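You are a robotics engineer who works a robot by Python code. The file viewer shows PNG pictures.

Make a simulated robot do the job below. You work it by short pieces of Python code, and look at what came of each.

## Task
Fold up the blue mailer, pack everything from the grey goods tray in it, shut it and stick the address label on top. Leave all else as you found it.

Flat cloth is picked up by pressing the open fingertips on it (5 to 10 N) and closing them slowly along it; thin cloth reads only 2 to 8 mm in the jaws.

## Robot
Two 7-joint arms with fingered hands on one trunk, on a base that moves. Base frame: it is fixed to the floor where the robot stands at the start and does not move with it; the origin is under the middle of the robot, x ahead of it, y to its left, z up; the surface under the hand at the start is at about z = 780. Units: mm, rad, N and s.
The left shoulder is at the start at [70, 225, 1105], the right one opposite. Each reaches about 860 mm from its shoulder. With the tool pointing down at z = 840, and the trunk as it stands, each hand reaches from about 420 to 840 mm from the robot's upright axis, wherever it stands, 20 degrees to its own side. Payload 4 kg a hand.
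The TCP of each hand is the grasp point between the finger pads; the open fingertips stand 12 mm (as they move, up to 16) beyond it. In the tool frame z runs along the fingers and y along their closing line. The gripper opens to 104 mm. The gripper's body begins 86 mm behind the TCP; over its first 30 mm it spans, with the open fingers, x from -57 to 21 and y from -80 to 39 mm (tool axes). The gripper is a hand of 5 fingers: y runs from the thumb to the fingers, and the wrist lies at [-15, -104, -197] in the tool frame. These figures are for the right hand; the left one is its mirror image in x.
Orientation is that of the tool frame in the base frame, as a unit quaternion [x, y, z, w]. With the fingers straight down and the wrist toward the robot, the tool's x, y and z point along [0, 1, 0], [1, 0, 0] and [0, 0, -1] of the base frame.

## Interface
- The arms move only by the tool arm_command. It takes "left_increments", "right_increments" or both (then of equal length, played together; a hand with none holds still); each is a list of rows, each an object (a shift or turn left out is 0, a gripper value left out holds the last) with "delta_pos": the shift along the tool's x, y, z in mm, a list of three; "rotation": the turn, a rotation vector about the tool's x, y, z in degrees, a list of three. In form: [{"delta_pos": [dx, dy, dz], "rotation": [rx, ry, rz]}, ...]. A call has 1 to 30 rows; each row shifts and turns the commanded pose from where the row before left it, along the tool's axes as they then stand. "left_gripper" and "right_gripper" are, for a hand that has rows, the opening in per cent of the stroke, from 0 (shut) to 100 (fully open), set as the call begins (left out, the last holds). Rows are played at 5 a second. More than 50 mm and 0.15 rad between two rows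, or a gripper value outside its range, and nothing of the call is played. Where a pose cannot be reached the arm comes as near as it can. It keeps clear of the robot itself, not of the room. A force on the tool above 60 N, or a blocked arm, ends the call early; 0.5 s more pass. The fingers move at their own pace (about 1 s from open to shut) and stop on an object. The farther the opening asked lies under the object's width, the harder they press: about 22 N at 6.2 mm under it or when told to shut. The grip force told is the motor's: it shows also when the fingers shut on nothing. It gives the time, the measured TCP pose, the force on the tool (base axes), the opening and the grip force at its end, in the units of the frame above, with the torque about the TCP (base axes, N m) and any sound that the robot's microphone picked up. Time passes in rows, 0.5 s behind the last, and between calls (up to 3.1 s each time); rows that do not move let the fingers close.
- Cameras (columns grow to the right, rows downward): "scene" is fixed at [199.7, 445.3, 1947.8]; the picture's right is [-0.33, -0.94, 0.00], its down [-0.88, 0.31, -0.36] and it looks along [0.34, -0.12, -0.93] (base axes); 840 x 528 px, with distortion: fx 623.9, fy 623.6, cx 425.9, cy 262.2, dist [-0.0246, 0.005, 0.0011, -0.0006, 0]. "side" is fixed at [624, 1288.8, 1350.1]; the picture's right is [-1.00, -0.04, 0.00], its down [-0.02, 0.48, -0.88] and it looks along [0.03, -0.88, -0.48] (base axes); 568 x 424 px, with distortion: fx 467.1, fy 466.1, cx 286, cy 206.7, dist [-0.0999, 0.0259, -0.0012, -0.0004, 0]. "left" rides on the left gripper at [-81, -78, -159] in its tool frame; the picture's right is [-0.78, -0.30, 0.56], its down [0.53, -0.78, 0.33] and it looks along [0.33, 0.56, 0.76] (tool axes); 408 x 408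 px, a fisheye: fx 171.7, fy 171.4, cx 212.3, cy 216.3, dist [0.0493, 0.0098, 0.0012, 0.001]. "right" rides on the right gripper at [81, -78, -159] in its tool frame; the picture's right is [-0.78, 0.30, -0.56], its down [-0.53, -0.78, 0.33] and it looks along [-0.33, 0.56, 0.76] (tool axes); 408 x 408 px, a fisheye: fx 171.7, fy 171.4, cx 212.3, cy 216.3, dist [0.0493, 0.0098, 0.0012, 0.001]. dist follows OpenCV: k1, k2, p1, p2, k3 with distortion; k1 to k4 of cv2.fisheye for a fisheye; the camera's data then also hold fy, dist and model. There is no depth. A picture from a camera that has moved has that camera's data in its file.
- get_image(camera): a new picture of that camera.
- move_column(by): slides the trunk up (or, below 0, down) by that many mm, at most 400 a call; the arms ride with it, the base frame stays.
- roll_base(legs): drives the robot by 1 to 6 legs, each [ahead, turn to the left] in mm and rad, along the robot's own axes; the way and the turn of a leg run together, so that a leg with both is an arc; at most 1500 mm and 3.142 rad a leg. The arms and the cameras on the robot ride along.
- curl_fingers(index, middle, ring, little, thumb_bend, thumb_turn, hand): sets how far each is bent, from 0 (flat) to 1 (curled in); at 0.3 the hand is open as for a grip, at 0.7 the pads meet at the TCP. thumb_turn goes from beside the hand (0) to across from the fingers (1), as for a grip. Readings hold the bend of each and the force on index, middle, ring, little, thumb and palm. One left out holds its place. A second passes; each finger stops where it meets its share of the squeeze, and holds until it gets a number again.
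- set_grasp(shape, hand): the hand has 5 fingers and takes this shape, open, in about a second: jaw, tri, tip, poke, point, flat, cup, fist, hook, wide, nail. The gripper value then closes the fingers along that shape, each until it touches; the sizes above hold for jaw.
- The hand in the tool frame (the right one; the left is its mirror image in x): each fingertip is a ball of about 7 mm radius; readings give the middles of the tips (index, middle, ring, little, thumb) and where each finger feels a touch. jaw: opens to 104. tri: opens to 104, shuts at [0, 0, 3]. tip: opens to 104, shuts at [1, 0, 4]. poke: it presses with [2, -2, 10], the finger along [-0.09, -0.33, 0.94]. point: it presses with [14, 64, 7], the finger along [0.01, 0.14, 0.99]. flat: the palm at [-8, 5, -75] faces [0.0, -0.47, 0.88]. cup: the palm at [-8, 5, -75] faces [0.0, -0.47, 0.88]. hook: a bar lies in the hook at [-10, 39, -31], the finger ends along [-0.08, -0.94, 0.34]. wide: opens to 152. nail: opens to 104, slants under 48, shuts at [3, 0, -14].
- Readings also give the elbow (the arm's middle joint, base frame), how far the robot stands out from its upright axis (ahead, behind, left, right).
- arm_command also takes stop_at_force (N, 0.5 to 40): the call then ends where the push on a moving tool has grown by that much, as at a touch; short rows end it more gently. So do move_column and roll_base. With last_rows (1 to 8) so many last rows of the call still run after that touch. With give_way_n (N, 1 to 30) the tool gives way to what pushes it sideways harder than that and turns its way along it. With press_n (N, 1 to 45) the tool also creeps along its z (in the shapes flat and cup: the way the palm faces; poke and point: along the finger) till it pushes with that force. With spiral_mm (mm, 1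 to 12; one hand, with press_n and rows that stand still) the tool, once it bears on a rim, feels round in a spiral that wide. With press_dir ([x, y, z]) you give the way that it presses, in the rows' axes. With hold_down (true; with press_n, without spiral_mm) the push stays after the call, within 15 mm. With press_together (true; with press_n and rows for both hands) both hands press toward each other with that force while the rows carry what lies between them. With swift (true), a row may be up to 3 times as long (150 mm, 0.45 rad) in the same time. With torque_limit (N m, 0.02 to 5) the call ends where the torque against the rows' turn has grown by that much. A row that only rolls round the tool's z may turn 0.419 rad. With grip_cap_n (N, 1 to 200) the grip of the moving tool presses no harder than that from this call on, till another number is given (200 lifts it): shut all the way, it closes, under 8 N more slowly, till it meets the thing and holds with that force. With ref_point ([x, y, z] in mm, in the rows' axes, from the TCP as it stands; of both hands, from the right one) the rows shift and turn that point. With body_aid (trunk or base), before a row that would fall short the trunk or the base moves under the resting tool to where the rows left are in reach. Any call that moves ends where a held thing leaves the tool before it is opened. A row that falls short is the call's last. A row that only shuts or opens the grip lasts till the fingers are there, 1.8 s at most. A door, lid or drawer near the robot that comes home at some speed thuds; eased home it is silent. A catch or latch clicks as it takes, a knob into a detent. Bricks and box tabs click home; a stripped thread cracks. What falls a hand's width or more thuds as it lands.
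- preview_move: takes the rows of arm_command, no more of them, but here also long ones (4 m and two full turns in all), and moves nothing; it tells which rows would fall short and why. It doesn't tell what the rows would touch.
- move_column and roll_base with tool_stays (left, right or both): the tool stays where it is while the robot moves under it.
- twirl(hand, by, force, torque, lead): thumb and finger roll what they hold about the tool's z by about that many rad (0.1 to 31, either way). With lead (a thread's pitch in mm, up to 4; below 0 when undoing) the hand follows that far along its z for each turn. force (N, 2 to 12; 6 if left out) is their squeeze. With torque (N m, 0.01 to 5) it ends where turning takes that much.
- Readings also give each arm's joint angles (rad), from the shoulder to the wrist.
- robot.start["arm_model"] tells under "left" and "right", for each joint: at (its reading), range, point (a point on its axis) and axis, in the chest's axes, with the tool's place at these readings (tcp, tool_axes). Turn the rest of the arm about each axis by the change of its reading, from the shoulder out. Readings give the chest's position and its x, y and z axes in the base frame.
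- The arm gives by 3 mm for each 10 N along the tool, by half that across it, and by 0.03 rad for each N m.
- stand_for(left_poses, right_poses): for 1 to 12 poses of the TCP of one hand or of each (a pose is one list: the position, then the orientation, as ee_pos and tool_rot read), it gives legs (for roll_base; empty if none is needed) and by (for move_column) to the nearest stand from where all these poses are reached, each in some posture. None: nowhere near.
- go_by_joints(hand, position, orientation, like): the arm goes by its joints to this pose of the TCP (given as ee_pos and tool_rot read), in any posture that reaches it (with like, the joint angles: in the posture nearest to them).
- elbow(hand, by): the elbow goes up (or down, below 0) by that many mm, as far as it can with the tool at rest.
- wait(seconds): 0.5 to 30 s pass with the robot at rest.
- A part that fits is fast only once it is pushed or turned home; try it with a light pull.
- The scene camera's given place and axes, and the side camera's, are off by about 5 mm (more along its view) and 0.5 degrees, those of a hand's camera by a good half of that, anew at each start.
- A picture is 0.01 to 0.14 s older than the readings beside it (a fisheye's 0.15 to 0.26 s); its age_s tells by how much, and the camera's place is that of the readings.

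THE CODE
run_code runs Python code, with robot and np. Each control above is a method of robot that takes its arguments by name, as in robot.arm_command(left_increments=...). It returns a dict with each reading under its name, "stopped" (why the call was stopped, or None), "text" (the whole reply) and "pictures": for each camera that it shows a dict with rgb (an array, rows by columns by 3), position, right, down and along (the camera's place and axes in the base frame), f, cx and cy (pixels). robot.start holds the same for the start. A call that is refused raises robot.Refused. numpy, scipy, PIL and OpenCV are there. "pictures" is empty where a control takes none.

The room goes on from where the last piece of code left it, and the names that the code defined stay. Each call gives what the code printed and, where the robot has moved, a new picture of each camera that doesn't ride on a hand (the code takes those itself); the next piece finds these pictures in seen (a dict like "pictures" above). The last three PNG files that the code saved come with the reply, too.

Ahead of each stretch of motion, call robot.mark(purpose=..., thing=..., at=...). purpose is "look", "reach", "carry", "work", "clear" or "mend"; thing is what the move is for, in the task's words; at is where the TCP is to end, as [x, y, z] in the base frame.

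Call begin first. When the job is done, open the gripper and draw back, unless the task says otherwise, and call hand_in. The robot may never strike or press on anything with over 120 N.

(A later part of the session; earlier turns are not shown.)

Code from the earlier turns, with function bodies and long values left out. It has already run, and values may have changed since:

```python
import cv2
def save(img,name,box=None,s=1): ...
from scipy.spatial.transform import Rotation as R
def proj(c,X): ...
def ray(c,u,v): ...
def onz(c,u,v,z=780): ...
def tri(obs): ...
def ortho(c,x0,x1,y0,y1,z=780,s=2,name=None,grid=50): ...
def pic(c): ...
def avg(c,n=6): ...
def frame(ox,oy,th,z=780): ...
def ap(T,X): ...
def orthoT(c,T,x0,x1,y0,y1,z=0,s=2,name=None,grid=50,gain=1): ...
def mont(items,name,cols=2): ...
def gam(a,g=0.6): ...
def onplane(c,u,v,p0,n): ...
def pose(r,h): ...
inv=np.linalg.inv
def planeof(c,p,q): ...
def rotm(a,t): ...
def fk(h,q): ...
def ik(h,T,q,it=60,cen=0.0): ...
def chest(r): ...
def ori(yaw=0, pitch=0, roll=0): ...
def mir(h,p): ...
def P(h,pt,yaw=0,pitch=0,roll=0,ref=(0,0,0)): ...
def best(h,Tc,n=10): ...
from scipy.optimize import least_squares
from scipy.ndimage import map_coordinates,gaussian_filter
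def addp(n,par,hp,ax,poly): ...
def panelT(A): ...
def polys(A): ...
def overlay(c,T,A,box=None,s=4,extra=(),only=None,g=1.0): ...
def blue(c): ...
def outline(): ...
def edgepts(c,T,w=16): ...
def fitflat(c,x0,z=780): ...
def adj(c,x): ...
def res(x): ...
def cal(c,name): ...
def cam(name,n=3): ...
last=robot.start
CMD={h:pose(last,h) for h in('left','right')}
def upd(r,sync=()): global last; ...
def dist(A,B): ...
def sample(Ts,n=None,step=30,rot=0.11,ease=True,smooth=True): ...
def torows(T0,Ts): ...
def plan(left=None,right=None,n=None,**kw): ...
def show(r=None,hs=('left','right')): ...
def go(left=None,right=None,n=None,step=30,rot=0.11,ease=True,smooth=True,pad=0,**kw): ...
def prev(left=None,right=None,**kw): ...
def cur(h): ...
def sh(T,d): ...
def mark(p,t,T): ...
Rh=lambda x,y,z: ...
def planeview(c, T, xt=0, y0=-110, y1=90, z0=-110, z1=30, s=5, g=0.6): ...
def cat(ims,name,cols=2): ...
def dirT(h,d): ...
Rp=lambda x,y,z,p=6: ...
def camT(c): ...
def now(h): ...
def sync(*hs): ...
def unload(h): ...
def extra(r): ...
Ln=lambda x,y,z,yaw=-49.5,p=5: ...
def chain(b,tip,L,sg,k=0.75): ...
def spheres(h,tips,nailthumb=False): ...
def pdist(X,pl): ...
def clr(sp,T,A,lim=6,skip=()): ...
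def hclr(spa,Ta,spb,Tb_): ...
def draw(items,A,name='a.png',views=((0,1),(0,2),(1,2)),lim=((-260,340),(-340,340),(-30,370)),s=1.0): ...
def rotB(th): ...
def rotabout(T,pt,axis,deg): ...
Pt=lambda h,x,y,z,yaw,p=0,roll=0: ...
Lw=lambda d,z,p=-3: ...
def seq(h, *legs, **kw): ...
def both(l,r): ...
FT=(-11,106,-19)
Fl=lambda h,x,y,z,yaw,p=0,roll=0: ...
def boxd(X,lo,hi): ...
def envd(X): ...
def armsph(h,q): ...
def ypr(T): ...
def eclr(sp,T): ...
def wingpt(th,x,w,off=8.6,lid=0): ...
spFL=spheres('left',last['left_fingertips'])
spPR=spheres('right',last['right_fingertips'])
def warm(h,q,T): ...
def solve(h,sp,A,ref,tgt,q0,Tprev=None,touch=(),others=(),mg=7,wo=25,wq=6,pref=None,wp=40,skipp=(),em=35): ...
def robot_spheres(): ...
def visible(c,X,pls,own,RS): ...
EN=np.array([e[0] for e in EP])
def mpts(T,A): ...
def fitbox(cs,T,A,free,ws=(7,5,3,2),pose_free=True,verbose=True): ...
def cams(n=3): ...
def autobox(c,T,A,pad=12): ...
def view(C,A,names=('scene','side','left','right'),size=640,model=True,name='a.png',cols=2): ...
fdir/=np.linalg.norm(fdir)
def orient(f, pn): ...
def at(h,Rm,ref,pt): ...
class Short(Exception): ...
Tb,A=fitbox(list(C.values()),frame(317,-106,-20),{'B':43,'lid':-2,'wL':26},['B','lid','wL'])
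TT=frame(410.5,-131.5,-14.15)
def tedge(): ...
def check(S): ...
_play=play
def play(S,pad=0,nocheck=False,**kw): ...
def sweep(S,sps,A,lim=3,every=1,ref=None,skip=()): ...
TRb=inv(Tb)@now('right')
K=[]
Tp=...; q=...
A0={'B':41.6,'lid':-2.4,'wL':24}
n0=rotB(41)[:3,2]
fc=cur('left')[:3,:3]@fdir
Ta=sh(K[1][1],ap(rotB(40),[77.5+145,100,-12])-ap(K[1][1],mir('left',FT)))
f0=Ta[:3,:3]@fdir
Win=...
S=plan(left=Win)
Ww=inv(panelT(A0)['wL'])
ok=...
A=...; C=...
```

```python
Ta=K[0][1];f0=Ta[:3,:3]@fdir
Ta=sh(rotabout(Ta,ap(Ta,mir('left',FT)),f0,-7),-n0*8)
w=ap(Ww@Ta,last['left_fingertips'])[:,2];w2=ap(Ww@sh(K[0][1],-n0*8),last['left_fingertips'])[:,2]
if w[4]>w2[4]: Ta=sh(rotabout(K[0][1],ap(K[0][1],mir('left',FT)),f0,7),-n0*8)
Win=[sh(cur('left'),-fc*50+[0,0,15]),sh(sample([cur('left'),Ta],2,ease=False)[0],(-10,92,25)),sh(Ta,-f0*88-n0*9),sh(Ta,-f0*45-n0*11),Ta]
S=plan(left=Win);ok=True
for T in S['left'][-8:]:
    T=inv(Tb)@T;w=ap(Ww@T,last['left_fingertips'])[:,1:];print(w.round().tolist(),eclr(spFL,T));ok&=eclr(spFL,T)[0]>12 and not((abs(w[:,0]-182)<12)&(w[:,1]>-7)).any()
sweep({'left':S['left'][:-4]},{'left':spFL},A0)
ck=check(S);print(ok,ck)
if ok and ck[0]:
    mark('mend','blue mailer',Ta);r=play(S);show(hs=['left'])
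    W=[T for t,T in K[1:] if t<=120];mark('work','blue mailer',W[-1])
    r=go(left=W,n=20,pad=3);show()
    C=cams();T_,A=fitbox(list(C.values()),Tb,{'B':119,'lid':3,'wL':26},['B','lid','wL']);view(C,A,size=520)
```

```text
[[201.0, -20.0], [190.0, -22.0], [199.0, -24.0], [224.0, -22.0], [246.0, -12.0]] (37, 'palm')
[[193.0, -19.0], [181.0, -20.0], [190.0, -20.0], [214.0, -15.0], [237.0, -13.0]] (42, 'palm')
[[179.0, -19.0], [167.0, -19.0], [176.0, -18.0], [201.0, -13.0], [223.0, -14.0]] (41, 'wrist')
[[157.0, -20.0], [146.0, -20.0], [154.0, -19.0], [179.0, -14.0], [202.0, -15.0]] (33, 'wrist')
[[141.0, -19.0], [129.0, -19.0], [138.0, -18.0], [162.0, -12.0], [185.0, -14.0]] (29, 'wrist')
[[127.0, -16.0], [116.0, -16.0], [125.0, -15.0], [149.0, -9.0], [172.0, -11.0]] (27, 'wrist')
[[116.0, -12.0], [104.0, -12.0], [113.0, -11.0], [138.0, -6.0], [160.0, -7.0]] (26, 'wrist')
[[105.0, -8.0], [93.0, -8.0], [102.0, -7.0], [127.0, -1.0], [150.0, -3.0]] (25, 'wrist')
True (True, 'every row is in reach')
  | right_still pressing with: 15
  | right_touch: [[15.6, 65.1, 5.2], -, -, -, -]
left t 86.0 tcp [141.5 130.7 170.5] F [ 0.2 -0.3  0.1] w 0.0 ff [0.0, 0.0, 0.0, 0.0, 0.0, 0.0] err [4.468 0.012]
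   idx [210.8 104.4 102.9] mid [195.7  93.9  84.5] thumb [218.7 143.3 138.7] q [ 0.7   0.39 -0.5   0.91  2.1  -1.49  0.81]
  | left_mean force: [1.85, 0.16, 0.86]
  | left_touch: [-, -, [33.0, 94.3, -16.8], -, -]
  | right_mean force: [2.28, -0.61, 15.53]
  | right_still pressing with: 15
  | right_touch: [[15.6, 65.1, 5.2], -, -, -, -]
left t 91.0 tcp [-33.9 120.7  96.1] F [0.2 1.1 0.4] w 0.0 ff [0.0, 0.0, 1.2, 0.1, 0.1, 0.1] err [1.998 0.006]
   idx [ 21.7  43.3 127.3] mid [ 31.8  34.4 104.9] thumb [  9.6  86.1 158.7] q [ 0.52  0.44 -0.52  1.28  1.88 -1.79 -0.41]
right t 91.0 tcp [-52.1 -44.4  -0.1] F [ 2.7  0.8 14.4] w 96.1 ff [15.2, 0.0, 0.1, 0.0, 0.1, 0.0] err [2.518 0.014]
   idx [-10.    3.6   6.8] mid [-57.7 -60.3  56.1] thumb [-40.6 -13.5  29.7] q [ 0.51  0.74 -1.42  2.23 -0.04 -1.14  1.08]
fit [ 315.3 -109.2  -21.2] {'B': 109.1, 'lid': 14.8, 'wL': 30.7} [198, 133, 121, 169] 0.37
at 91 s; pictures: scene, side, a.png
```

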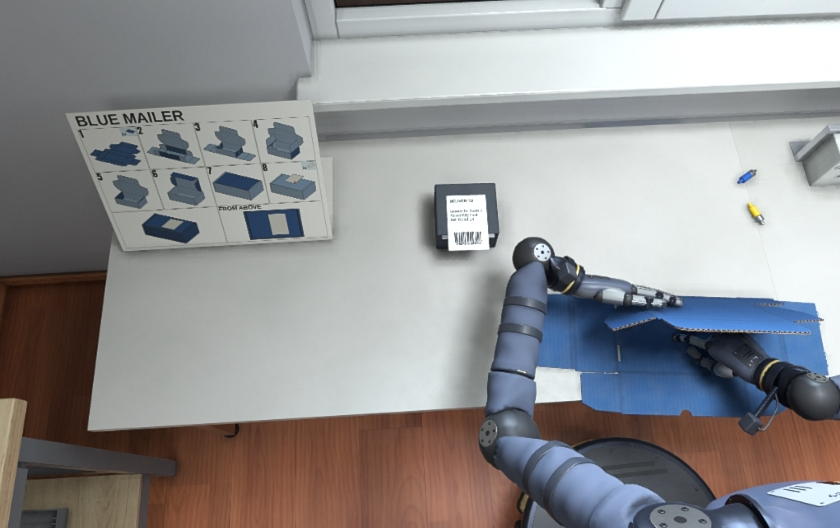

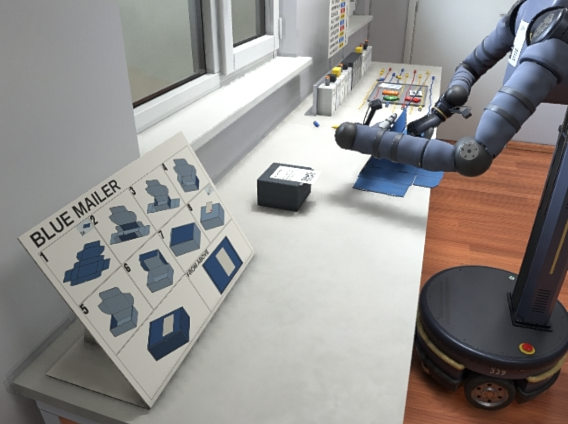

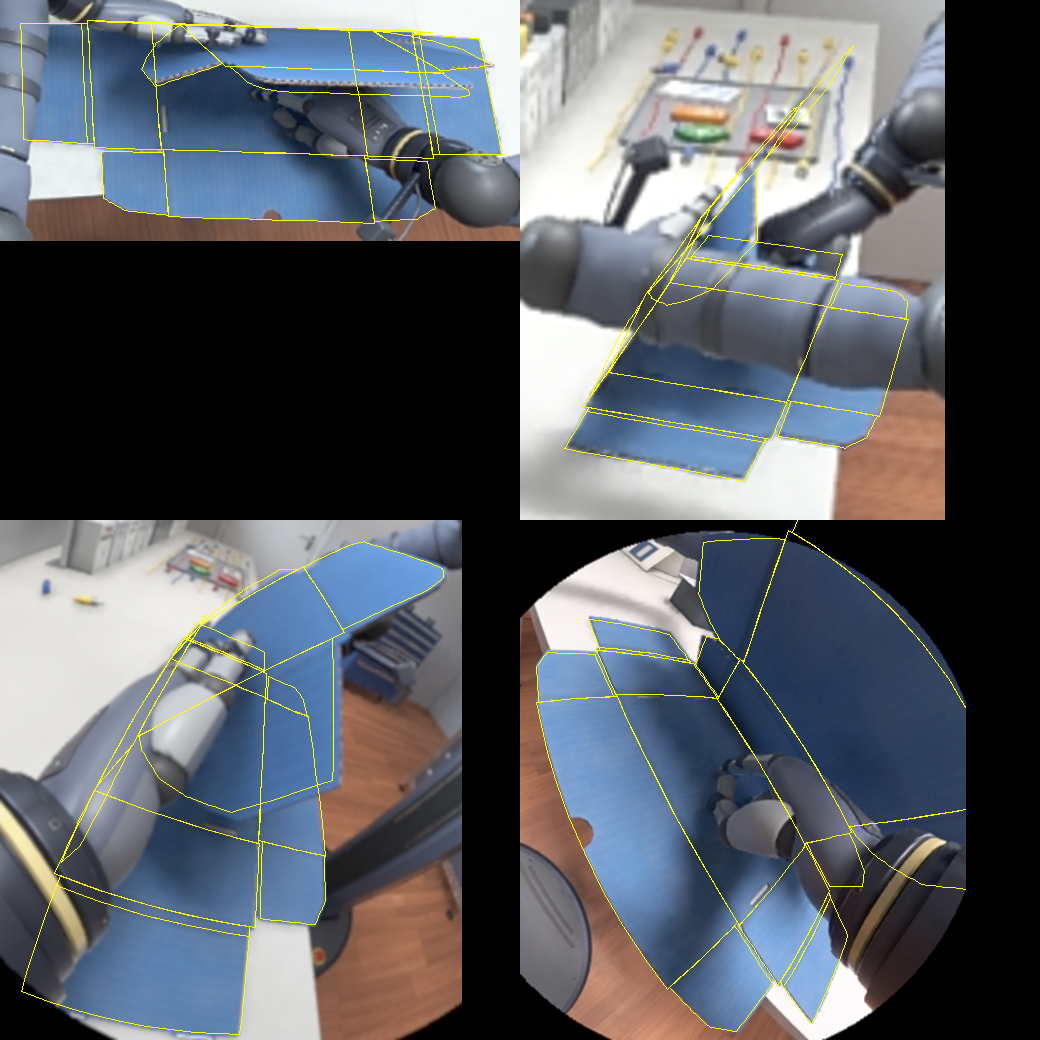

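```python
unload('right')
Kd=dict(K);Rout=Pt('right',-45,-285,60,45,6)
l=seq('left',([sh(cur('left'),(0,-2,-14))],8),([Kd[134],Kd[141],Kd[148],Kd[155]],10),ease=False)
r_=seq('right',([sh(cur('right'),(-6,-8,14)),Pt('right',-40,-120,32,40,6),Rout],10))
S=both(l,r_);sweep(S,{'left':spFL,'right':spPR},lambda i:{'B':np.interp(i,[0,7,17],[120,126,155]),'lid':4,'wL':25},skip=('mid3','ring3','idx3'))
mark('work','blue mailer',Kd[155])
r=play(S,pad=3);show()
C=cams();T_,A=fitbox(list(C.values()),Tb,{'B':153,'lid':3,'wL':26},['B','lid','wL']);view(C,A,size=520)
```

```text
0 ('left', [-34.0, 122.0, 93.0], {'lit3/B': 0.2, 'lit3/lid': 2.5}, (50, 'wrist'))
1 ('left', [-34.0, 121.0, 91.0], {'lit3/B': 0.4}, (48, 'wrist'))
2 ('left', [-34.0, 121.0, 89.0], {'lit3/B': 0.5}, (47, 'wrist'))
3 ('left', [-34.0, 121.0, 88.0], {'lit3/B': 0.6}, (46, 'wrist'))
4 ('left', [-34.0, 121.0, 86.0], {'lit3/B': 0.6}, (45, 'wrist'))
5 ('left', [-34.0, 120.0, 84.0], {'lit3/B': 0.6}, (44, 'wrist'))
6 ('left', [-34.0, 120.0, 82.0], {'lit3/B': 0.5}, (43, 'wrist'))
7 ('left', [-34.0, 120.0, 81.0], {'lit3/B': 0.4}, (41, 'wrist'))
8 ('left', [-36.0, 118.0, 75.0], {'lit3/B': 2.5}, (46, 'lit3'))
  | left_mean force: [0.03, 0.17, 0.11]
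  | right_mean force: [0.13, 0.16, 0.26]
left t 95.5 tcp [-21.7 112.9   9.1] F [0.3 0.7 0.4] w 0.0 ff [0.0, 0.0, 0.0, 0.1, 0.2, 0.0] err [3.411 0.006]
   idx [11.1 26.4 49.8] mid [32.2 21.  37.5] thumb [-17.1  63.3  77. ] q [ 0.39  0.51 -0.57  1.54  1.52 -1.45 -0.78]
right t 95.5 tcp [ -81.5 -340.8   53.9] F [ 0.6 -0.2  0.3] w 96.1 ff [0.0, 0.0, 0.1, 0.0, 0.0, 0.0] err [4.151 0.019]
   idx [ -48.1 -288.4   59. ] mid [ -83.3 -356.3  110.5] thumb [ -74.1 -308.    82.8] q [ 0.56  1.82 -1.53  2.28 -0.32 -0.05  1.37]
fit [ 322.9 -110.3  -21. ] {'B': 170.7, 'lid': -17.1, 'wL': 40.1} [25, 2, 8, 77] 0.42
at 96 s; pictures: scene, side, a.png
```

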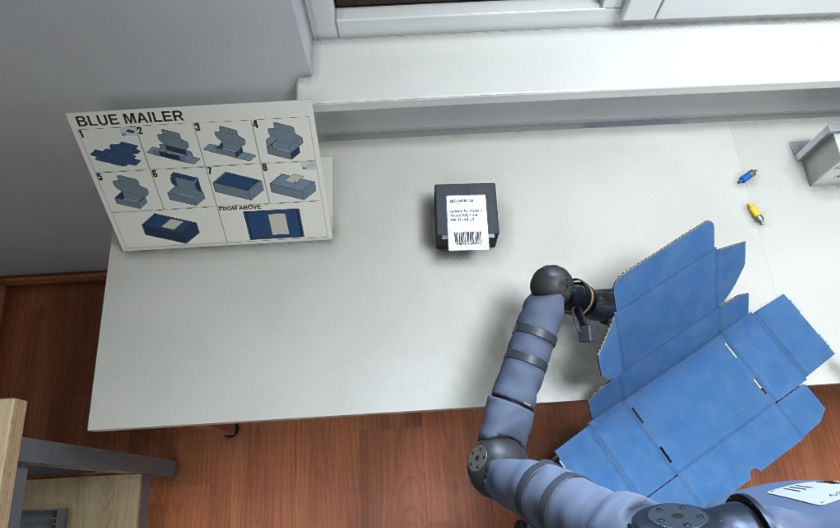

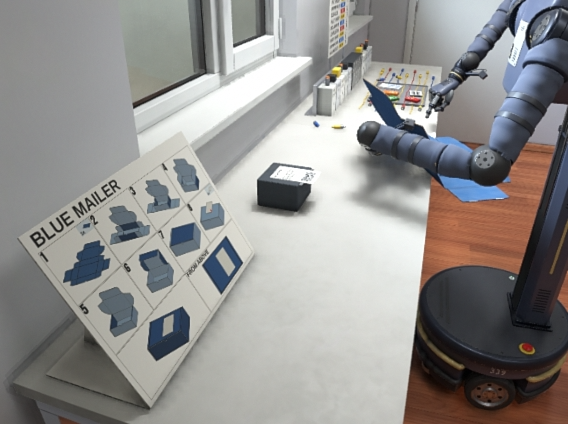

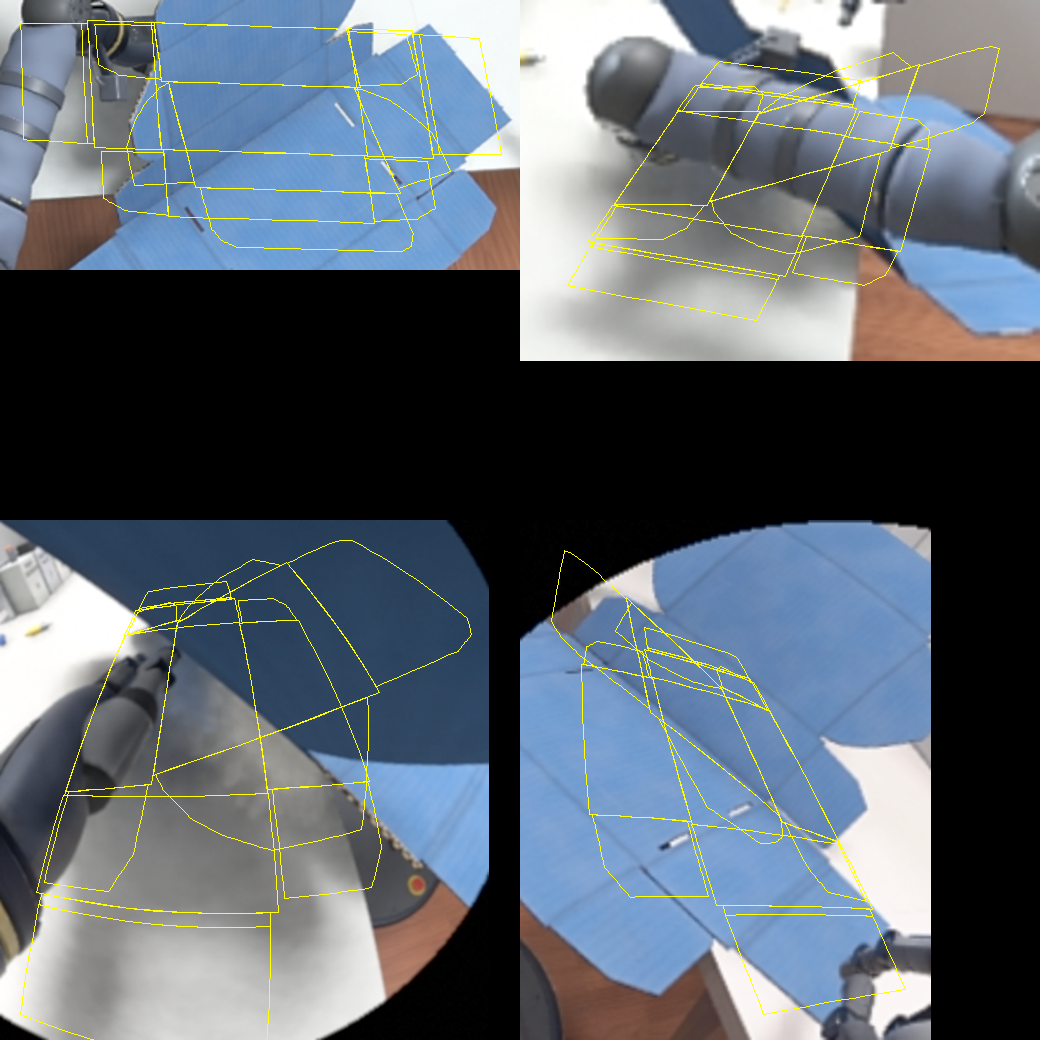

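```python
C=cams(4)
def fit6(cs,T,A,free,ws=(9,6,4,3,2)):
    A=dict(A);x=np.r_[np.zeros(6),[A.get(k,0) for k in free]];x0=x.copy();RS=robot_spheres()
    G=[gaussian_filter(np.sqrt(np.asarray(c['rgb'],float)),(.5,.5,0)) for c in cs]
    def st(x):
        M=np.eye(4);M[:3,:3]=R.from_rotvec(np.radians(x[3:6])).as_matrix();M[:3,3]=x[:3];return T@M,{**A,**dict(zip(free,x[6:]))}
    for w in ws:
        T_,A_=st(x);X,D=mpts(T_,A_);pls={k:ap(T_,v) for k,v in polys(A_).items()};obs=[]
        for c,g in zip(cs,G):
            uv=proj(c,X);tn=proj(c,X+D)-uv;tn/=np.linalg.norm(tn,axis=1)[:,None]+1e-9;nn=tn[:,::-1]*[1,-1]
            ok=visible(c,X,pls,EN,RS)&(uv.min(1)>w+3)&(uv[:,0]<g.shape[1]-w-4)&(uv[:,1]<g.shape[0]-w-4)
            if c['model']=='fisheye':ok&=np.hypot(uv[:,0]-c['cx'],uv[:,1]-c['cy'])<196
            i=np.where(ok)[0]
            if not len(i):continue
            ww=w*(1.5 if c['model']=='fisheye' else 1);ts=np.arange(-ww-1,ww+1.01,.25);Q=uv[i,None]+ts[None,:,None]*nn[i,None]
            v=np.stack([map_coordinates(g[...,k],[Q[...,1],Q[...,0]],order=1,mode='nearest') for k in range(3)],-1)
            gr=np.linalg.norm(v[:,4:]-v[:,:-4],axis=2);bl=(v[...,2]-v[...,0]);isb=(np.maximum(bl[:,4:],bl[:,:-4])>1.5)
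            gr=gr*isb*np.exp(-.5*(ts[2:-2]/ww/1.2)**2);j=gr.argmax(1);s=gr.max(1);m=(s>.5)&(j>0)&(j<gr.shape[1]-1)
            obs.append((c,i[m],uv[i[m]]+ts[2:-2][j[m]][:,None]*nn[i[m]],nn[i[m]],np.minimum(s[m]/2,1)*(0.6 if c['model']=='fisheye' else 1)))
        def f(x):
            X,_=mpts(*st(x));return np.concatenate([((proj(c,X[i])-p)*n).sum(1)*wt for c,i,p,n,wt in obs]+[(x-x0)*.05])
        o=least_squares(f,x,loss='cauchy',f_scale=max(w/5,.5));x=o.x
    T_,A_=st(x);A_={k:round(float(v),1) for k,v in A_.items()}
    print('fit',T_[:3,3].round(1),R.from_matrix(T_[:3,:3]).as_euler('ZYX',degrees=True).round(1),A_,[len(ob[1]) for ob in obs],np.median(np.abs(o.fun)).round(2));return T_,A_
sc=C['scene']
a=onz(sc,731,349);b=onz(sc,757,386);c_=onz(sc,637,415);d=onz(sc,665,453);ctr=(a+b+c_+d)/4;dx=(a+c_-b-d)
T0=frame(*ctr[:2],np.degrees(np.arctan2(dx[1],dx[0])));print(ctr,np.degrees(np.arctan2(dx[1],dx[0])))
Tk,A=fit6(list(C.values()),T0,{'B':52,'lid':0,'wL':24},['B','lid','wL','oL','F'])
Tb_old=Tb;Tb=Tk;view(C,A,size=700);Tb=Tb_old
def com(T,A):
    m=0;s=np.zeros(3)
    for n,pl in polys(A).items():
        for i in range(1,len(pl)-1):
            ar=np.linalg.norm(np.cross(pl[i]-pl[0],pl[i+1]-pl[0]))/2;m+=ar;s+=ar*(pl[0]+pl[i]+pl[i+1])/3
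    return ap(T,s/m),m
TE=frame(*ap(TT,[-214,0,0])[:2],-15.06)   # table frame: x=0 at the front edge
print('COM in table frame',ap(inv(TE),com(Tk,A)[0]),com(np.eye(4),A))
for n,pl in polys(A).items():
    if n in('base','B','oR','iR','eBR','oL'):print(n,ap(inv(TE)@Tk,pl).round().tolist())
for h in('left','right'):print(h,ap(inv(TE)@pose(last,h),last[h+'_fingertips']).round().tolist(),clr(spFL if h=='left' else spPR,inv(Tk)@pose(last,h),A,25))
print('robot axis',ap(inv(TE),last['chest position']))
```

```text
[188.01021231 -89.83012154 780.        ] 11.000638737059159
fit [187.1 -88.8 782.2] [12.6 -0.1 -0.1] {'B': 55.3, 'lid': 0.5, 'wL': 24.4, 'oL': 0.1, 'F': 1.9} [242, 84, 66, 209] 0.29
COM in table frame [33.35068604 10.82872919 53.72293526] (array([52.26858349, -0.09349394, 51.42542681]), np.float64(204092.0))
base [[-25.0, -157.0, 4.0], [-138.0, 58.0, 3.0], [-0.0, 130.0, 3.0], [112.0, -85.0, 4.0]]
B [[111.0, -82.0, 4.0], [149.0, -61.0, 68.0], [40.0, 148.0, 67.0], [1.0, 127.0, 3.0]]
oL [[-138.0, 58.0, 3.0], [-174.0, 127.0, 3.0], [-36.0, 199.0, 3.0], [0.0, 130.0, 3.0]]
eBR [[112.0, -81.0, 7.0], [147.0, -145.0, 8.0], [174.0, -131.0, 52.0], [169.0, -106.0, 63.0], [148.0, -62.0, 66.0]]
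oR [[-26.0, -157.0, 4.0], [10.0, -226.0, 4.0], [149.0, -154.0, 4.0], [112.0, -84.0, 4.0]]
iR [[18.0, -231.0, 4.0], [55.0, -295.0, 4.0], [180.0, -229.0, 4.0], [148.0, -163.0, 4.0]]
left [[130.0, 26.0, 50.0], [151.0, 18.0, 37.0], [166.0, 34.0, 25.0], [189.0, 58.0, 26.0], [106.0, 65.0, 77.0]] {'idx3/B': 20.6, 'th2/B': 23.1, 'th3/B': 13.7, 'idx2/lid': 22.2, 'idx3/lid': 20.7, 'th2/lid': 15.2, 'th3/lid': 3.5, 'cam/wL': -4.0, 'ring3/table': 18.3, 'lit3/table': 16.0}
right [[38.0, -281.0, 59.0], [-4.0, -345.0, 110.0], [3.0, -359.0, 116.0], [11.0, -369.0, 120.0], [10.0, -298.0, 83.0]] {}
robot axis [-293.95512329    7.56668428  426.        ]
at 96 s; pictures: a.png
```

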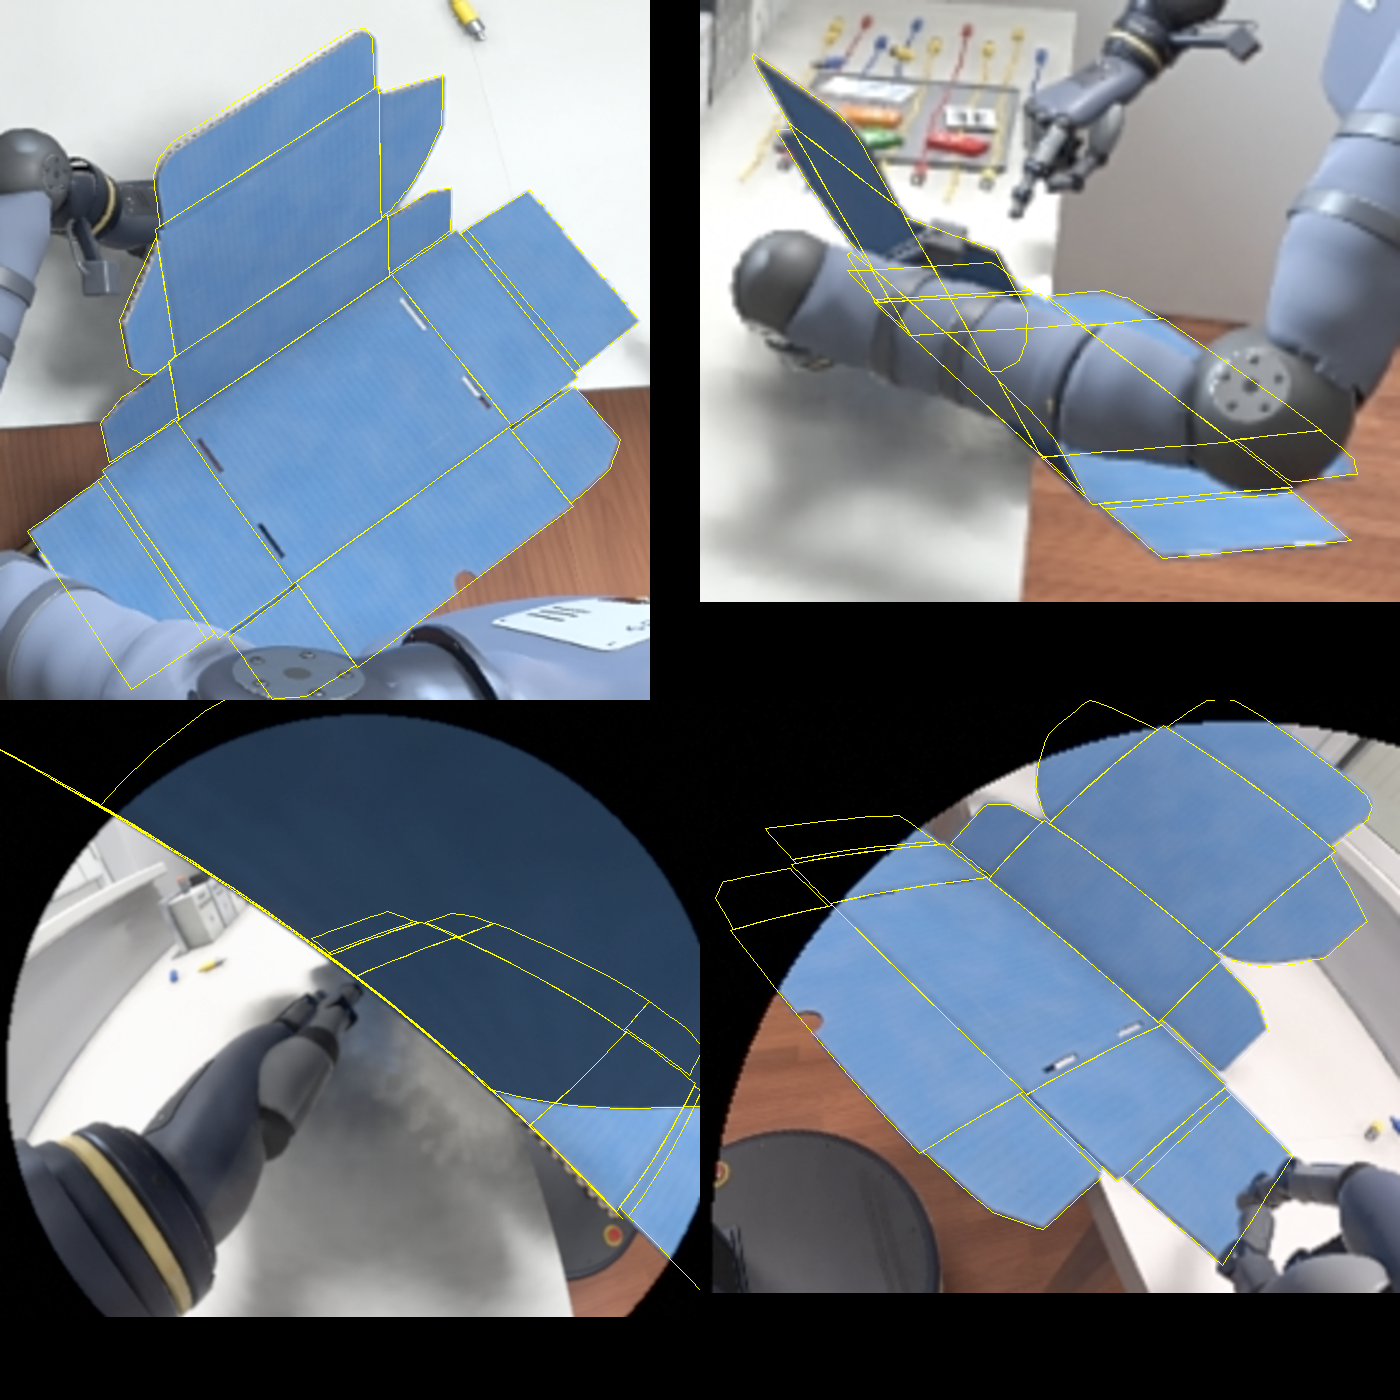

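```python
Tb=frame(187.1,-88.8,12.6);A0={'B':55.3,'lid':0.5,'wL':24.4};sync('left','right')
TL0=cur('left');print(ypr(TL0),ap(TL0,mir('left',FT)).round())
toB=inv(Tb)@TE
Lwait=toB@Fl('left',215,275,120,-62,14,-40)
WL=[sh(TL0,(28,6,0)),sh(TL0,(75,60,8)),Lwait]
WR=[Pt('right',30,-150,70,35,4),Pt('right',58,65,22,20,2)]
S=plan(left=WL,right=WR,step=26);sweep(S,{'left':spFL,'right':spPR},A0,lim=8);print(len(S['left']),check(S))
```

```text
[-108.    9.  -28.] [159. -47.  35.]
0 ('left', [173.0, 58.0, 8.0], {'cam/wL': 3.0}, (18, 'lit3'))
18 (True, 'every row is in reach')
at 96 s; pictures: scene, side
```

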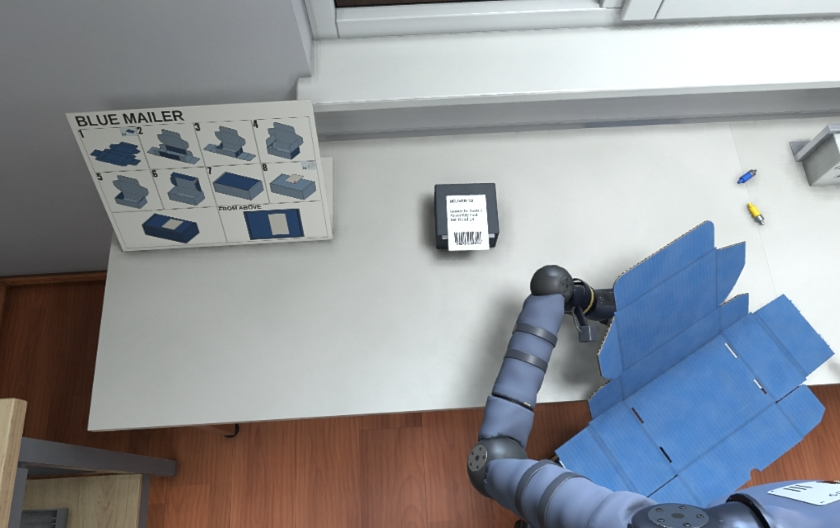

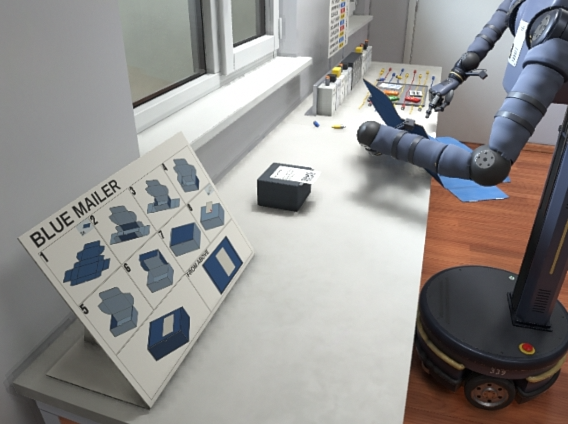

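```python
def armclr(h,Ts,A):
    q=np.array(last[h+'_joint angles']);o=[]
    for T in Ts:
        q=warm(h,q,inv(Tb)@T);_,X,r=armsph(h,q);X=np.vstack([X,(X[:4]+X[1:5])/2]);o.append(round(float(min(min(pdist(X,pl).min() for pl in polys(A).values()),envd(X).min())-52)))
    return o
ac=armclr('left',[CMD['left']]+S['left'],A0);print(ac,armclr('right',S['right'],A0))
if min(ac[1:])>=min(ac[0],10):
    mark('mend','blue mailer',WR[-1]);r=play(S);show()
    C=cams();Tb,A=fitbox(list(C.values()),Tb,A0,['B','lid','wL']);view(C,A,('scene','right'),size=520)
```

```text
[44, 49, 54, 59, 66, 76, 89, 103, 106, 111, 117, 125, 134, 140, 146, 151, 155, 159, 162] [260, 258, 255, 252, 250, 250, 250, 250, 252, 255, 264, 273, 276, 278, 281, 282, 282, 282]
left t 100.4 tcp [295.5 248.4  94.8] F [ 0.4 -0.5  0.4] w 0.0 ff [0.0, 0.1, 0.0, 0.0, 0.0, 0.0] err [3.293 0.009]
   idx [317.  160.2 139.2] mid [333.6 149.2 124.1] thumb [303.1 204.6 166.3] q [ 0.36  0.84 -0.21  1.26  1.92 -1.67 -0.81]
right t 100.4 tcp [ 4.2 32.9 21.6] F [-0.1 -0.2  0. ] w 96.1 ff [0.1, 0.0, 0.0, 0.0, 0.0, 0.1] err [0.954 0.005]
   idx [56.6 66.6 23.7] mid [-1.2 20.6 78.7] thumb [25.9 60.2 49.1] q [-0.12  0.39 -0.91  2.34  0.02 -1.29  0.2 ]
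fit [186.9 -89.9  12.6] {'B': 52.4, 'lid': 0.6, 'wL': 25.7} [238, 89, 262, 178] 0.34
at 100 s; pictures: scene, side, a.png
```

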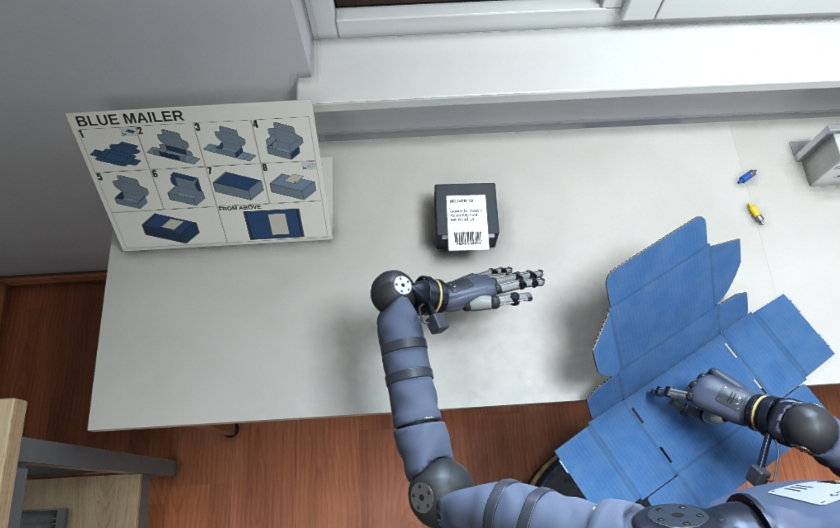

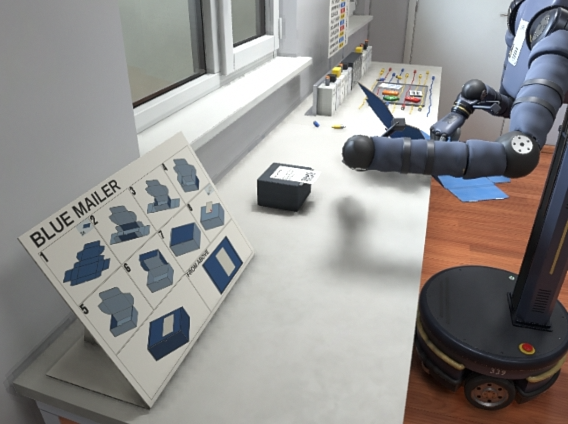

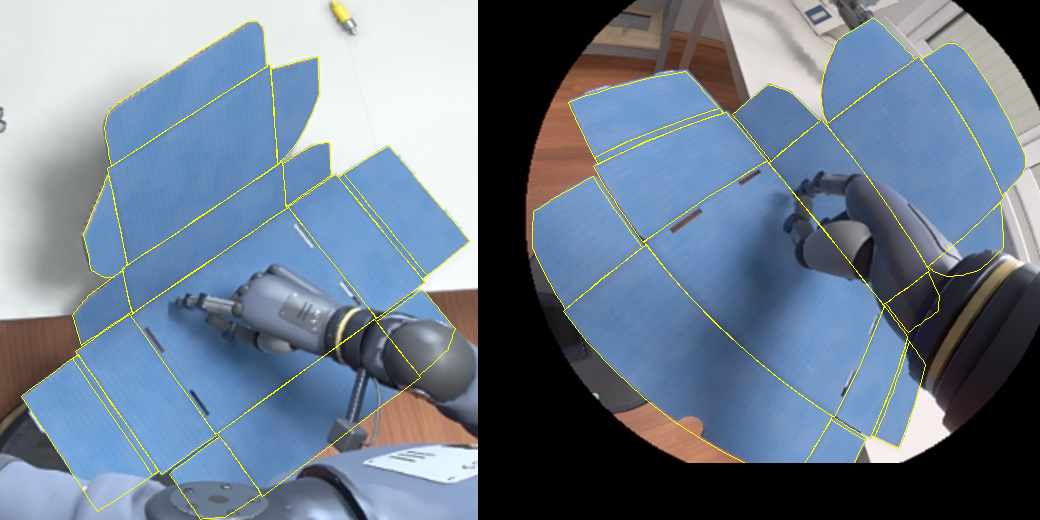

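```python
def tpose():
    M=inv(TE)@Tb;return M[:2,3].round(1),round(float(np.degrees(np.arctan2(M[1,0],M[0,0]))),1)
print(tpose());sync('right')
dd=np.array([np.cos(np.radians(-18)),np.sin(np.radians(-18)),0]);p0=np.array([74,78,13.])
W=[Pt('right',*p0,18,2),Pt('right',*(p0+dd*90),8,2)]
mark('mend','blue mailer',W[-1])
r=go(right=W,step=11);show(hs=['right'])
def refit(A,free,dx=(0,),dth=(0,),dy=(0,),C=None,ws=(7,5,3,2)):
    # coarse search on the scene picture's blue mask, then the edge fit
    global Tb
    C=C or cams();c=C['scene'];a=c['rgb'].astype(int);m=((a[...,2]-a[...,0]>45)&(a[...,2]>90));bestv=-1
    pls=list(polys(A).values())
    for x in dx:
      for y in dy:
        for t in dth:
            T=Tb@frame(x,y,t,0);M=np.zeros(m.shape,np.uint8)
            for pl in pls:cv2.fillPoly(M,[(proj(c,ap(T,pl))*4).astype(np.int32)],1,shift=2)
            v=(m&(M>0)).sum()-0.15*(M>0).sum()
            if v>bestv:bestv=v;Tn=T
    Tb,A=fitbox(list(C.values()),Tn,A,free,ws);return C,A
C,A=refit(A,['B','lid','wL'],range(30,100,7),range(-27,1,3),range(-35,22,7));print(tpose());view(C,A,('scene','right'),size=520);show(hs=['right'])
```

```text
(array([-12.8, -14.6]), 27.7)
  | right_touch: [[11.3, 69.2, 5.3], -, -, -, -]
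right t 103.2 tcp [99.7 29.5 13.4] F [-0.3 -0.   1.2] w 96.1 ff [0.6, 0.0, 0.0, 0.1, 0.1, 0.0] err [0.987 0.005]
   idx [158.1  51.1  15.4] mid [91.7 18.8 70.5] thumb [126.8  51.5  40.8] q [ 0.1   0.21 -0.92  2.09 -0.04 -1.35  0.39]
fit [243.1 -65.9  -9.8] {'B': 49.7, 'lid': -1.6, 'wL': 25.3} [242, 141, 255, 145] 0.28
(array([35.3, 23.2]), 5.2)
right t 103.2 tcp [29.5 32.  13.4] F [-0.3 -0.1  1.2] w 96.1 ff [0.6, 0.0, 0.0, 0.1, 0.1, 0.0] err [0.987 0.005]
   idx [75.4 74.3 15.4] mid [26.2 19.1 70.5] thumb [46.2 62.7 40.8] q [ 0.1   0.21 -0.92  2.09 -0.04 -1.35  0.39]
at 103 s; pictures: scene, side, a.png
```

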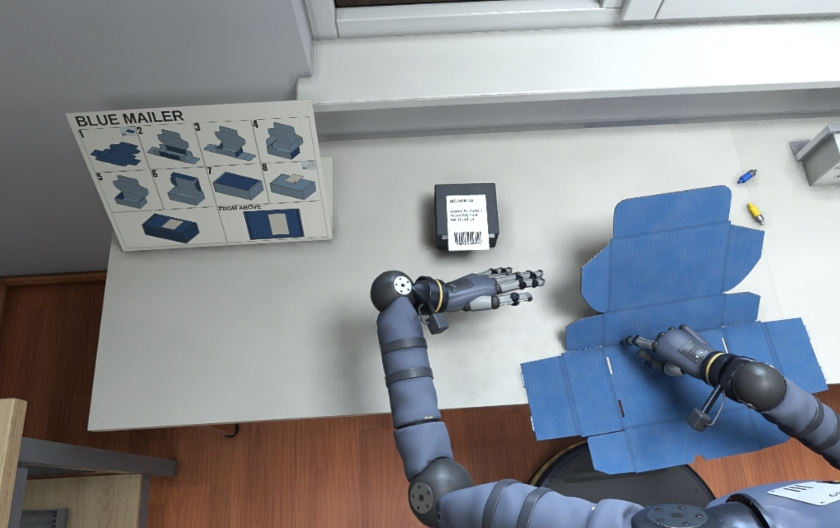

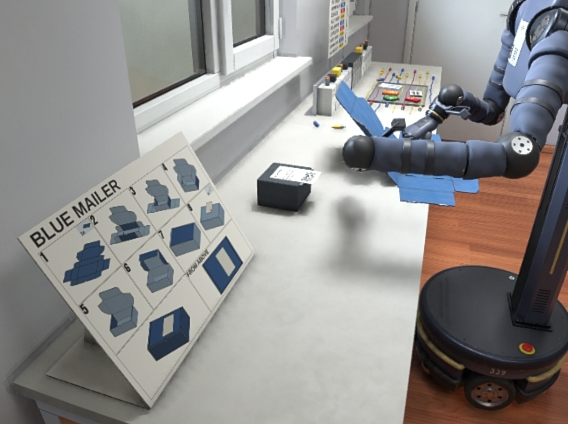

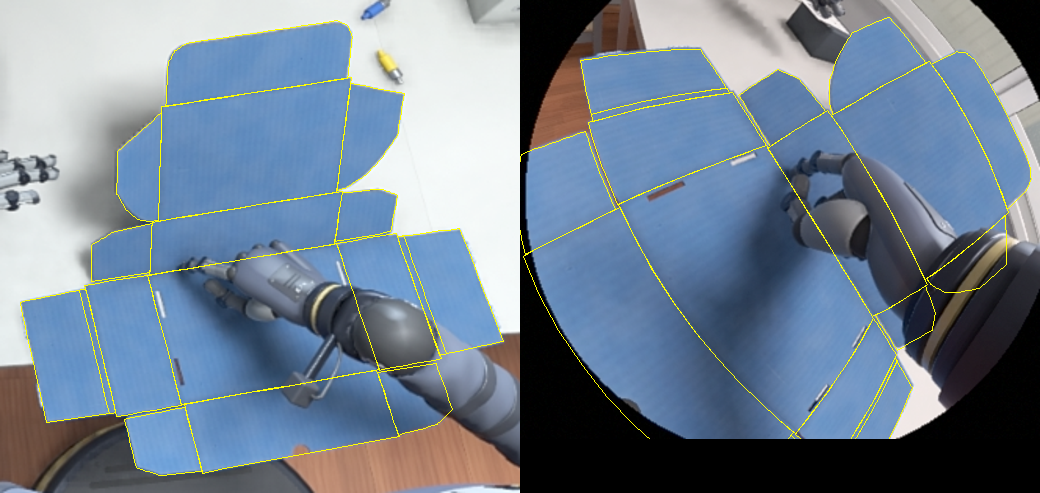

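```python
sync('right')
mark('mend','blue mailer',sh(cur('right'),(19,0,0)))
Rhold=lambda z:Pt('right',-12,-190,z,88,8)
r=go(right=[sh(cur('right'),(19,-3,-1))],n=4)
r=go(right=[sh(cur('right'),(-16,0,10)),Pt('right',20,-60,55,45,5),Rhold(40)],step=34)
C,A=refit(A,['B','lid','wL'],range(4,20,4),range(-8,1,2),range(-6,12,6));print(tpose(),ap(inv(Tb),last['chest position']),last['robot x, y, heading'])
for b in(100,130,150,165,175):print(b,clr(spPR,Rhold(7.5),{'B':b,'lid':2,'wL':10},20,skip=('idx3',)).items().__repr__()[11:200])
```

```text
fit [256.3 -62.7 -15.6] {'B': 46.8, 'lid': 0.7, 'wL': 25.2} [310, 128, 287, 173] 0.29
(array([47.2, 29.8]), -0.6) [-340.72023822  -26.7988032   424.9       ] [-77.3, 2.5, -0.243]
100 [('idx2/oR', 18.6), ('idx2/sR', 19.3)])
130 [('idx2/oR', 18.6), ('idx2/sR', 19.3)])
150 [('idx2/oR', 18.6), ('idx2/sR', 19.3)])
165 [('idx2/oR', 18.6), ('idx2/sR', 19.3)])
175 [('idx2/oR', 18.6), ('idx2/sR', 19.3)])
at 108 s; pictures: scene, side
```

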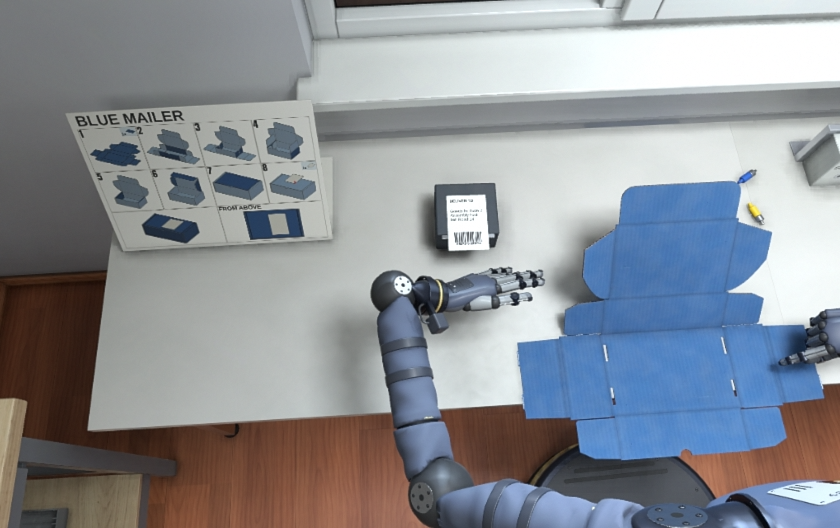

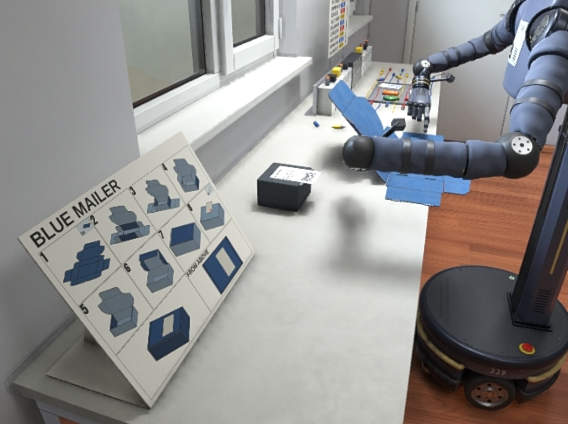

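```python
mark('reach','blue mailer',Rhold(8))
r=upd(robot.roll_base(legs=[[-85,-0.025]],tool_stays='both'));extra(r);sync('left','right')
r=go(right=[Rhold(14)],n=3)
r=go(right=[Rhold(11)],n=6,press_n=20,press_dir=dirT('right',(0,0,-1)),hold_down=True);show();print(ap(inv(Tb),last['chest position']))
C,A=refit(A,['B','lid','wL'])
TRb=inv(Tb)@now('right')
q=np.array(last['left_joint angles']);K=[];Tp=None
for th in [46]+list(range(53,172,7))+[177]:
    Ak={'B':th,'wL':np.interp(th,[42,60,110,135,160,170],[28,34,34,26,26,10])};M=rotB(th)[:3,:3];a=M[:,0];n=M[:,2]
    rr=np.interp(th,[46,90,115,135,155],[140,125,100,70,58]);yy=np.interp(th,[46,90,120,140],[96,50,0,-30])
    pt=ap(rotB(th),[77.5+rr,yy,1.4-9.4])
    inc=np.radians(np.interp(th,[46,90,120,170],[-12,2,16,30]));ka=np.interp(th,[46,90,130,170],[.1,.0,-.2,-.35])
    Rm=orient(np.array([0,-np.cos(inc),0])+n*np.sin(inc)+a*ka,n)
    T=at('left',Rm,FT,pt)
    q,T=solve('left',spFL,Ak,FT,pt,warm('left',q,T),Tp,touch=('mid3','idx3','ring3','mid2','idx2','ring2','th3','th2','lit3'),others=[(spPR,TRb)],mg=2,wo=25,wq=2,em=32,pref=Rm,wp=35)
    Tp=T;K.append((th,T))
    if len(K)%2:print(th,ap(T,mir('left',FT)).round(),q.round(2),clr(spFL,T,Ak,-1),eclr(spFL,T),ap(T,[15,-104,-197]).round())
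A0=dict(A);n0=rotB(A['B'])[:3,2];Ww=inv(panelT(A0)['wL'])
Ta=sh(K[0][1],-n0*10);f0=Ta[:3,:3]@fdir
Win=[sh(Ta,-f0*92-n0*9),sh(Ta,-f0*45-n0*10),Ta];S=plan(left=Win)
for T in S['left'][-8:]:
    T=inv(Tb)@T;w=ap(Ww@T,last['left_fingertips'])[:,1:];print(w.round().tolist(),eclr(spFL,T))
sweep({'left':S['left'][:-3]},{'left':spFL},A0);print(check(S),check(plan(left=Win+[T for t,T in K])))
```

```text
| right_still pressing with: 20
  | right_touch: [[15.0, 67.1, 2.4], -, -, -, -]
left t 112.7 tcp [ 83.4 315.6  95.8] F [ 0.3  0.3 -0.3] w 0.0 ff [0.1, 0.0, 0.1, 0.0, 0.0, 0.0] err [1.33  0.002]
   idx [144.2 247.9 139.8] mid [164.  246.2 124.6] thumb [110.9 280.3 167.1] q [ 0.71  0.71 -0.33  0.83  1.78 -1.76 -0.92]
right t 112.7 tcp [   1.  -251.5   -7. ] F [-0.3 -6.3 17. ] w 0.1 ff [17.3, 0.0, 0.1, 0.0, 0.0, 0.1] err [0. 0.]
   idx [ -11.8 -185.6    7. ] mid [   9.8 -269.    48.3] thumb [ -16.2 -225.1   24.3] q [ 0.36  0.94 -0.72  1.63  1.78 -1.07 -1.36]
[-425.58817093  -27.8205655   426.2       ]
fit [257.6 -60.2 -15.7] {'B': 47.3, 'lid': 0.1, 'wL': 25.3} [308, 152, 273, 243] 0.26
46 [182.  96.  95.] [ 0.69  0.4  -0.36  0.62  2.22 -1.76  0.49] {'idx3/lid': -1.5, 'idx3/wL': -1.5, 'lit3/wL': -1.1} (48, 'wrist') [139. 368.  97.]
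60 [154.  82. 113.] [ 0.71  0.48 -0.61  0.73  2.39 -1.76  0.23] {'lit3/lid': -2.6, 'lit3/wL': -3.3} (51, 'wrist') [140. 357. 110.]
74 [123.  67. 124.] [ 0.73  0.54 -0.85  0.8   2.55 -1.76 -0.09] {'lit3/lid': -2.1} (55, 'wrist') [134. 341. 105.]
88 [ 92.  52. 127.] [ 0.74  0.57 -0.93  0.89  2.53 -1.76 -0.27] {'lit3/lid': -1.5} (60, 'wrist') [130. 325. 112.]
102 [ 63.  30. 114.] [ 0.67  0.67 -0.93  1.16  2.4  -1.56 -0.43] {'th2/lid': -8.0, 'th3/lid': -8.0, 'th2/wL': -9.9, 'th3/wL': -3.2} (66, 'lit3') [103. 302. 133.]
116 [43.  7. 94.] [ 0.72  0.65 -0.98  1.22  2.25 -1.53 -0.5 ] {} (52, 'lit3') [108. 269. 149.]
130 [ 35. -15.  67.] [ 0.68  0.68 -1.01  1.39  2.08 -1.32 -0.58] {} (34, 'lit3') [ 82. 241. 157.]
144 [ 31. -30.  47.] [ 0.66  0.72 -1.04  1.55  1.89 -1.13 -0.59] {} (24, 'lit3') [ 53. 217. 167.]
158 [ 27. -30.  32.] [ 0.62  0.78 -1.09  1.71  1.67 -0.94 -0.56] {} (20, 'ring3') [ 14. 206. 173.]
177 [ 20. -30.  14.] [ 0.54  0.85 -1.15  1.87  1.29 -0.67 -0.45] {} (7, 'mid3') [-44. 195. 159.]
[[196.0, -53.0], [183.0, -55.0], [194.0, -52.0], [214.0, -62.0], [244.0, -57.0]] (46, 'palm')
[[186.0, -52.0], [173.0, -52.0], [184.0, -46.0], [205.0, -54.0], [234.0, -59.0]] (42, 'wrist')
[[171.0, -49.0], [159.0, -48.0], [170.0, -41.0], [190.0, -48.0], [219.0, -56.0]] (39, 'wrist')
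[[148.0, -43.0], [136.0, -42.0], [147.0, -35.0], [167.0, -42.0], [196.0, -50.0]] (37, 'wrist')
[[132.0, -37.0], [119.0, -36.0], [130.0, -29.0], [150.0, -36.0], [179.0, -44.0]] (37, 'wrist')
[[119.0, -30.0], [106.0, -29.0], [117.0, -23.0], [138.0, -30.0], [167.0, -38.0]] (38, 'wrist')
[[109.0, -24.0], [96.0, -23.0], [107.0, -16.0], [127.0, -23.0], [156.0, -31.0]] (40, 'wrist')
[[99.0, -17.0], [87.0, -16.0], [98.0, -10.0], [118.0, -17.0], [147.0, -25.0]] (40, 'wrist')
(False, 'left hand would fall short: row 7, 8, 9, 10, 11, 12, 13, 14, 15, 16 (row 7: joint 6 at its end (1 is at the shoulder); short by 4.0 mm and 0.07 rad; another posture of the arm reaches the last pose; with body_aid the robot looks for a place from which the rows are in reach)') (False, 'left hand would fall short: row 6, 7, 8, 9, 10, 11, 12, 13, 14 (row 6: joint 6 at its end (1 is at the shoulder); short by 3.0 mm and 0.052 rad; another posture of the arm reaches the last pose; with body_aid the robot looks for a place from which the rows are in reach)')
at 113 s; pictures: scene, side
```

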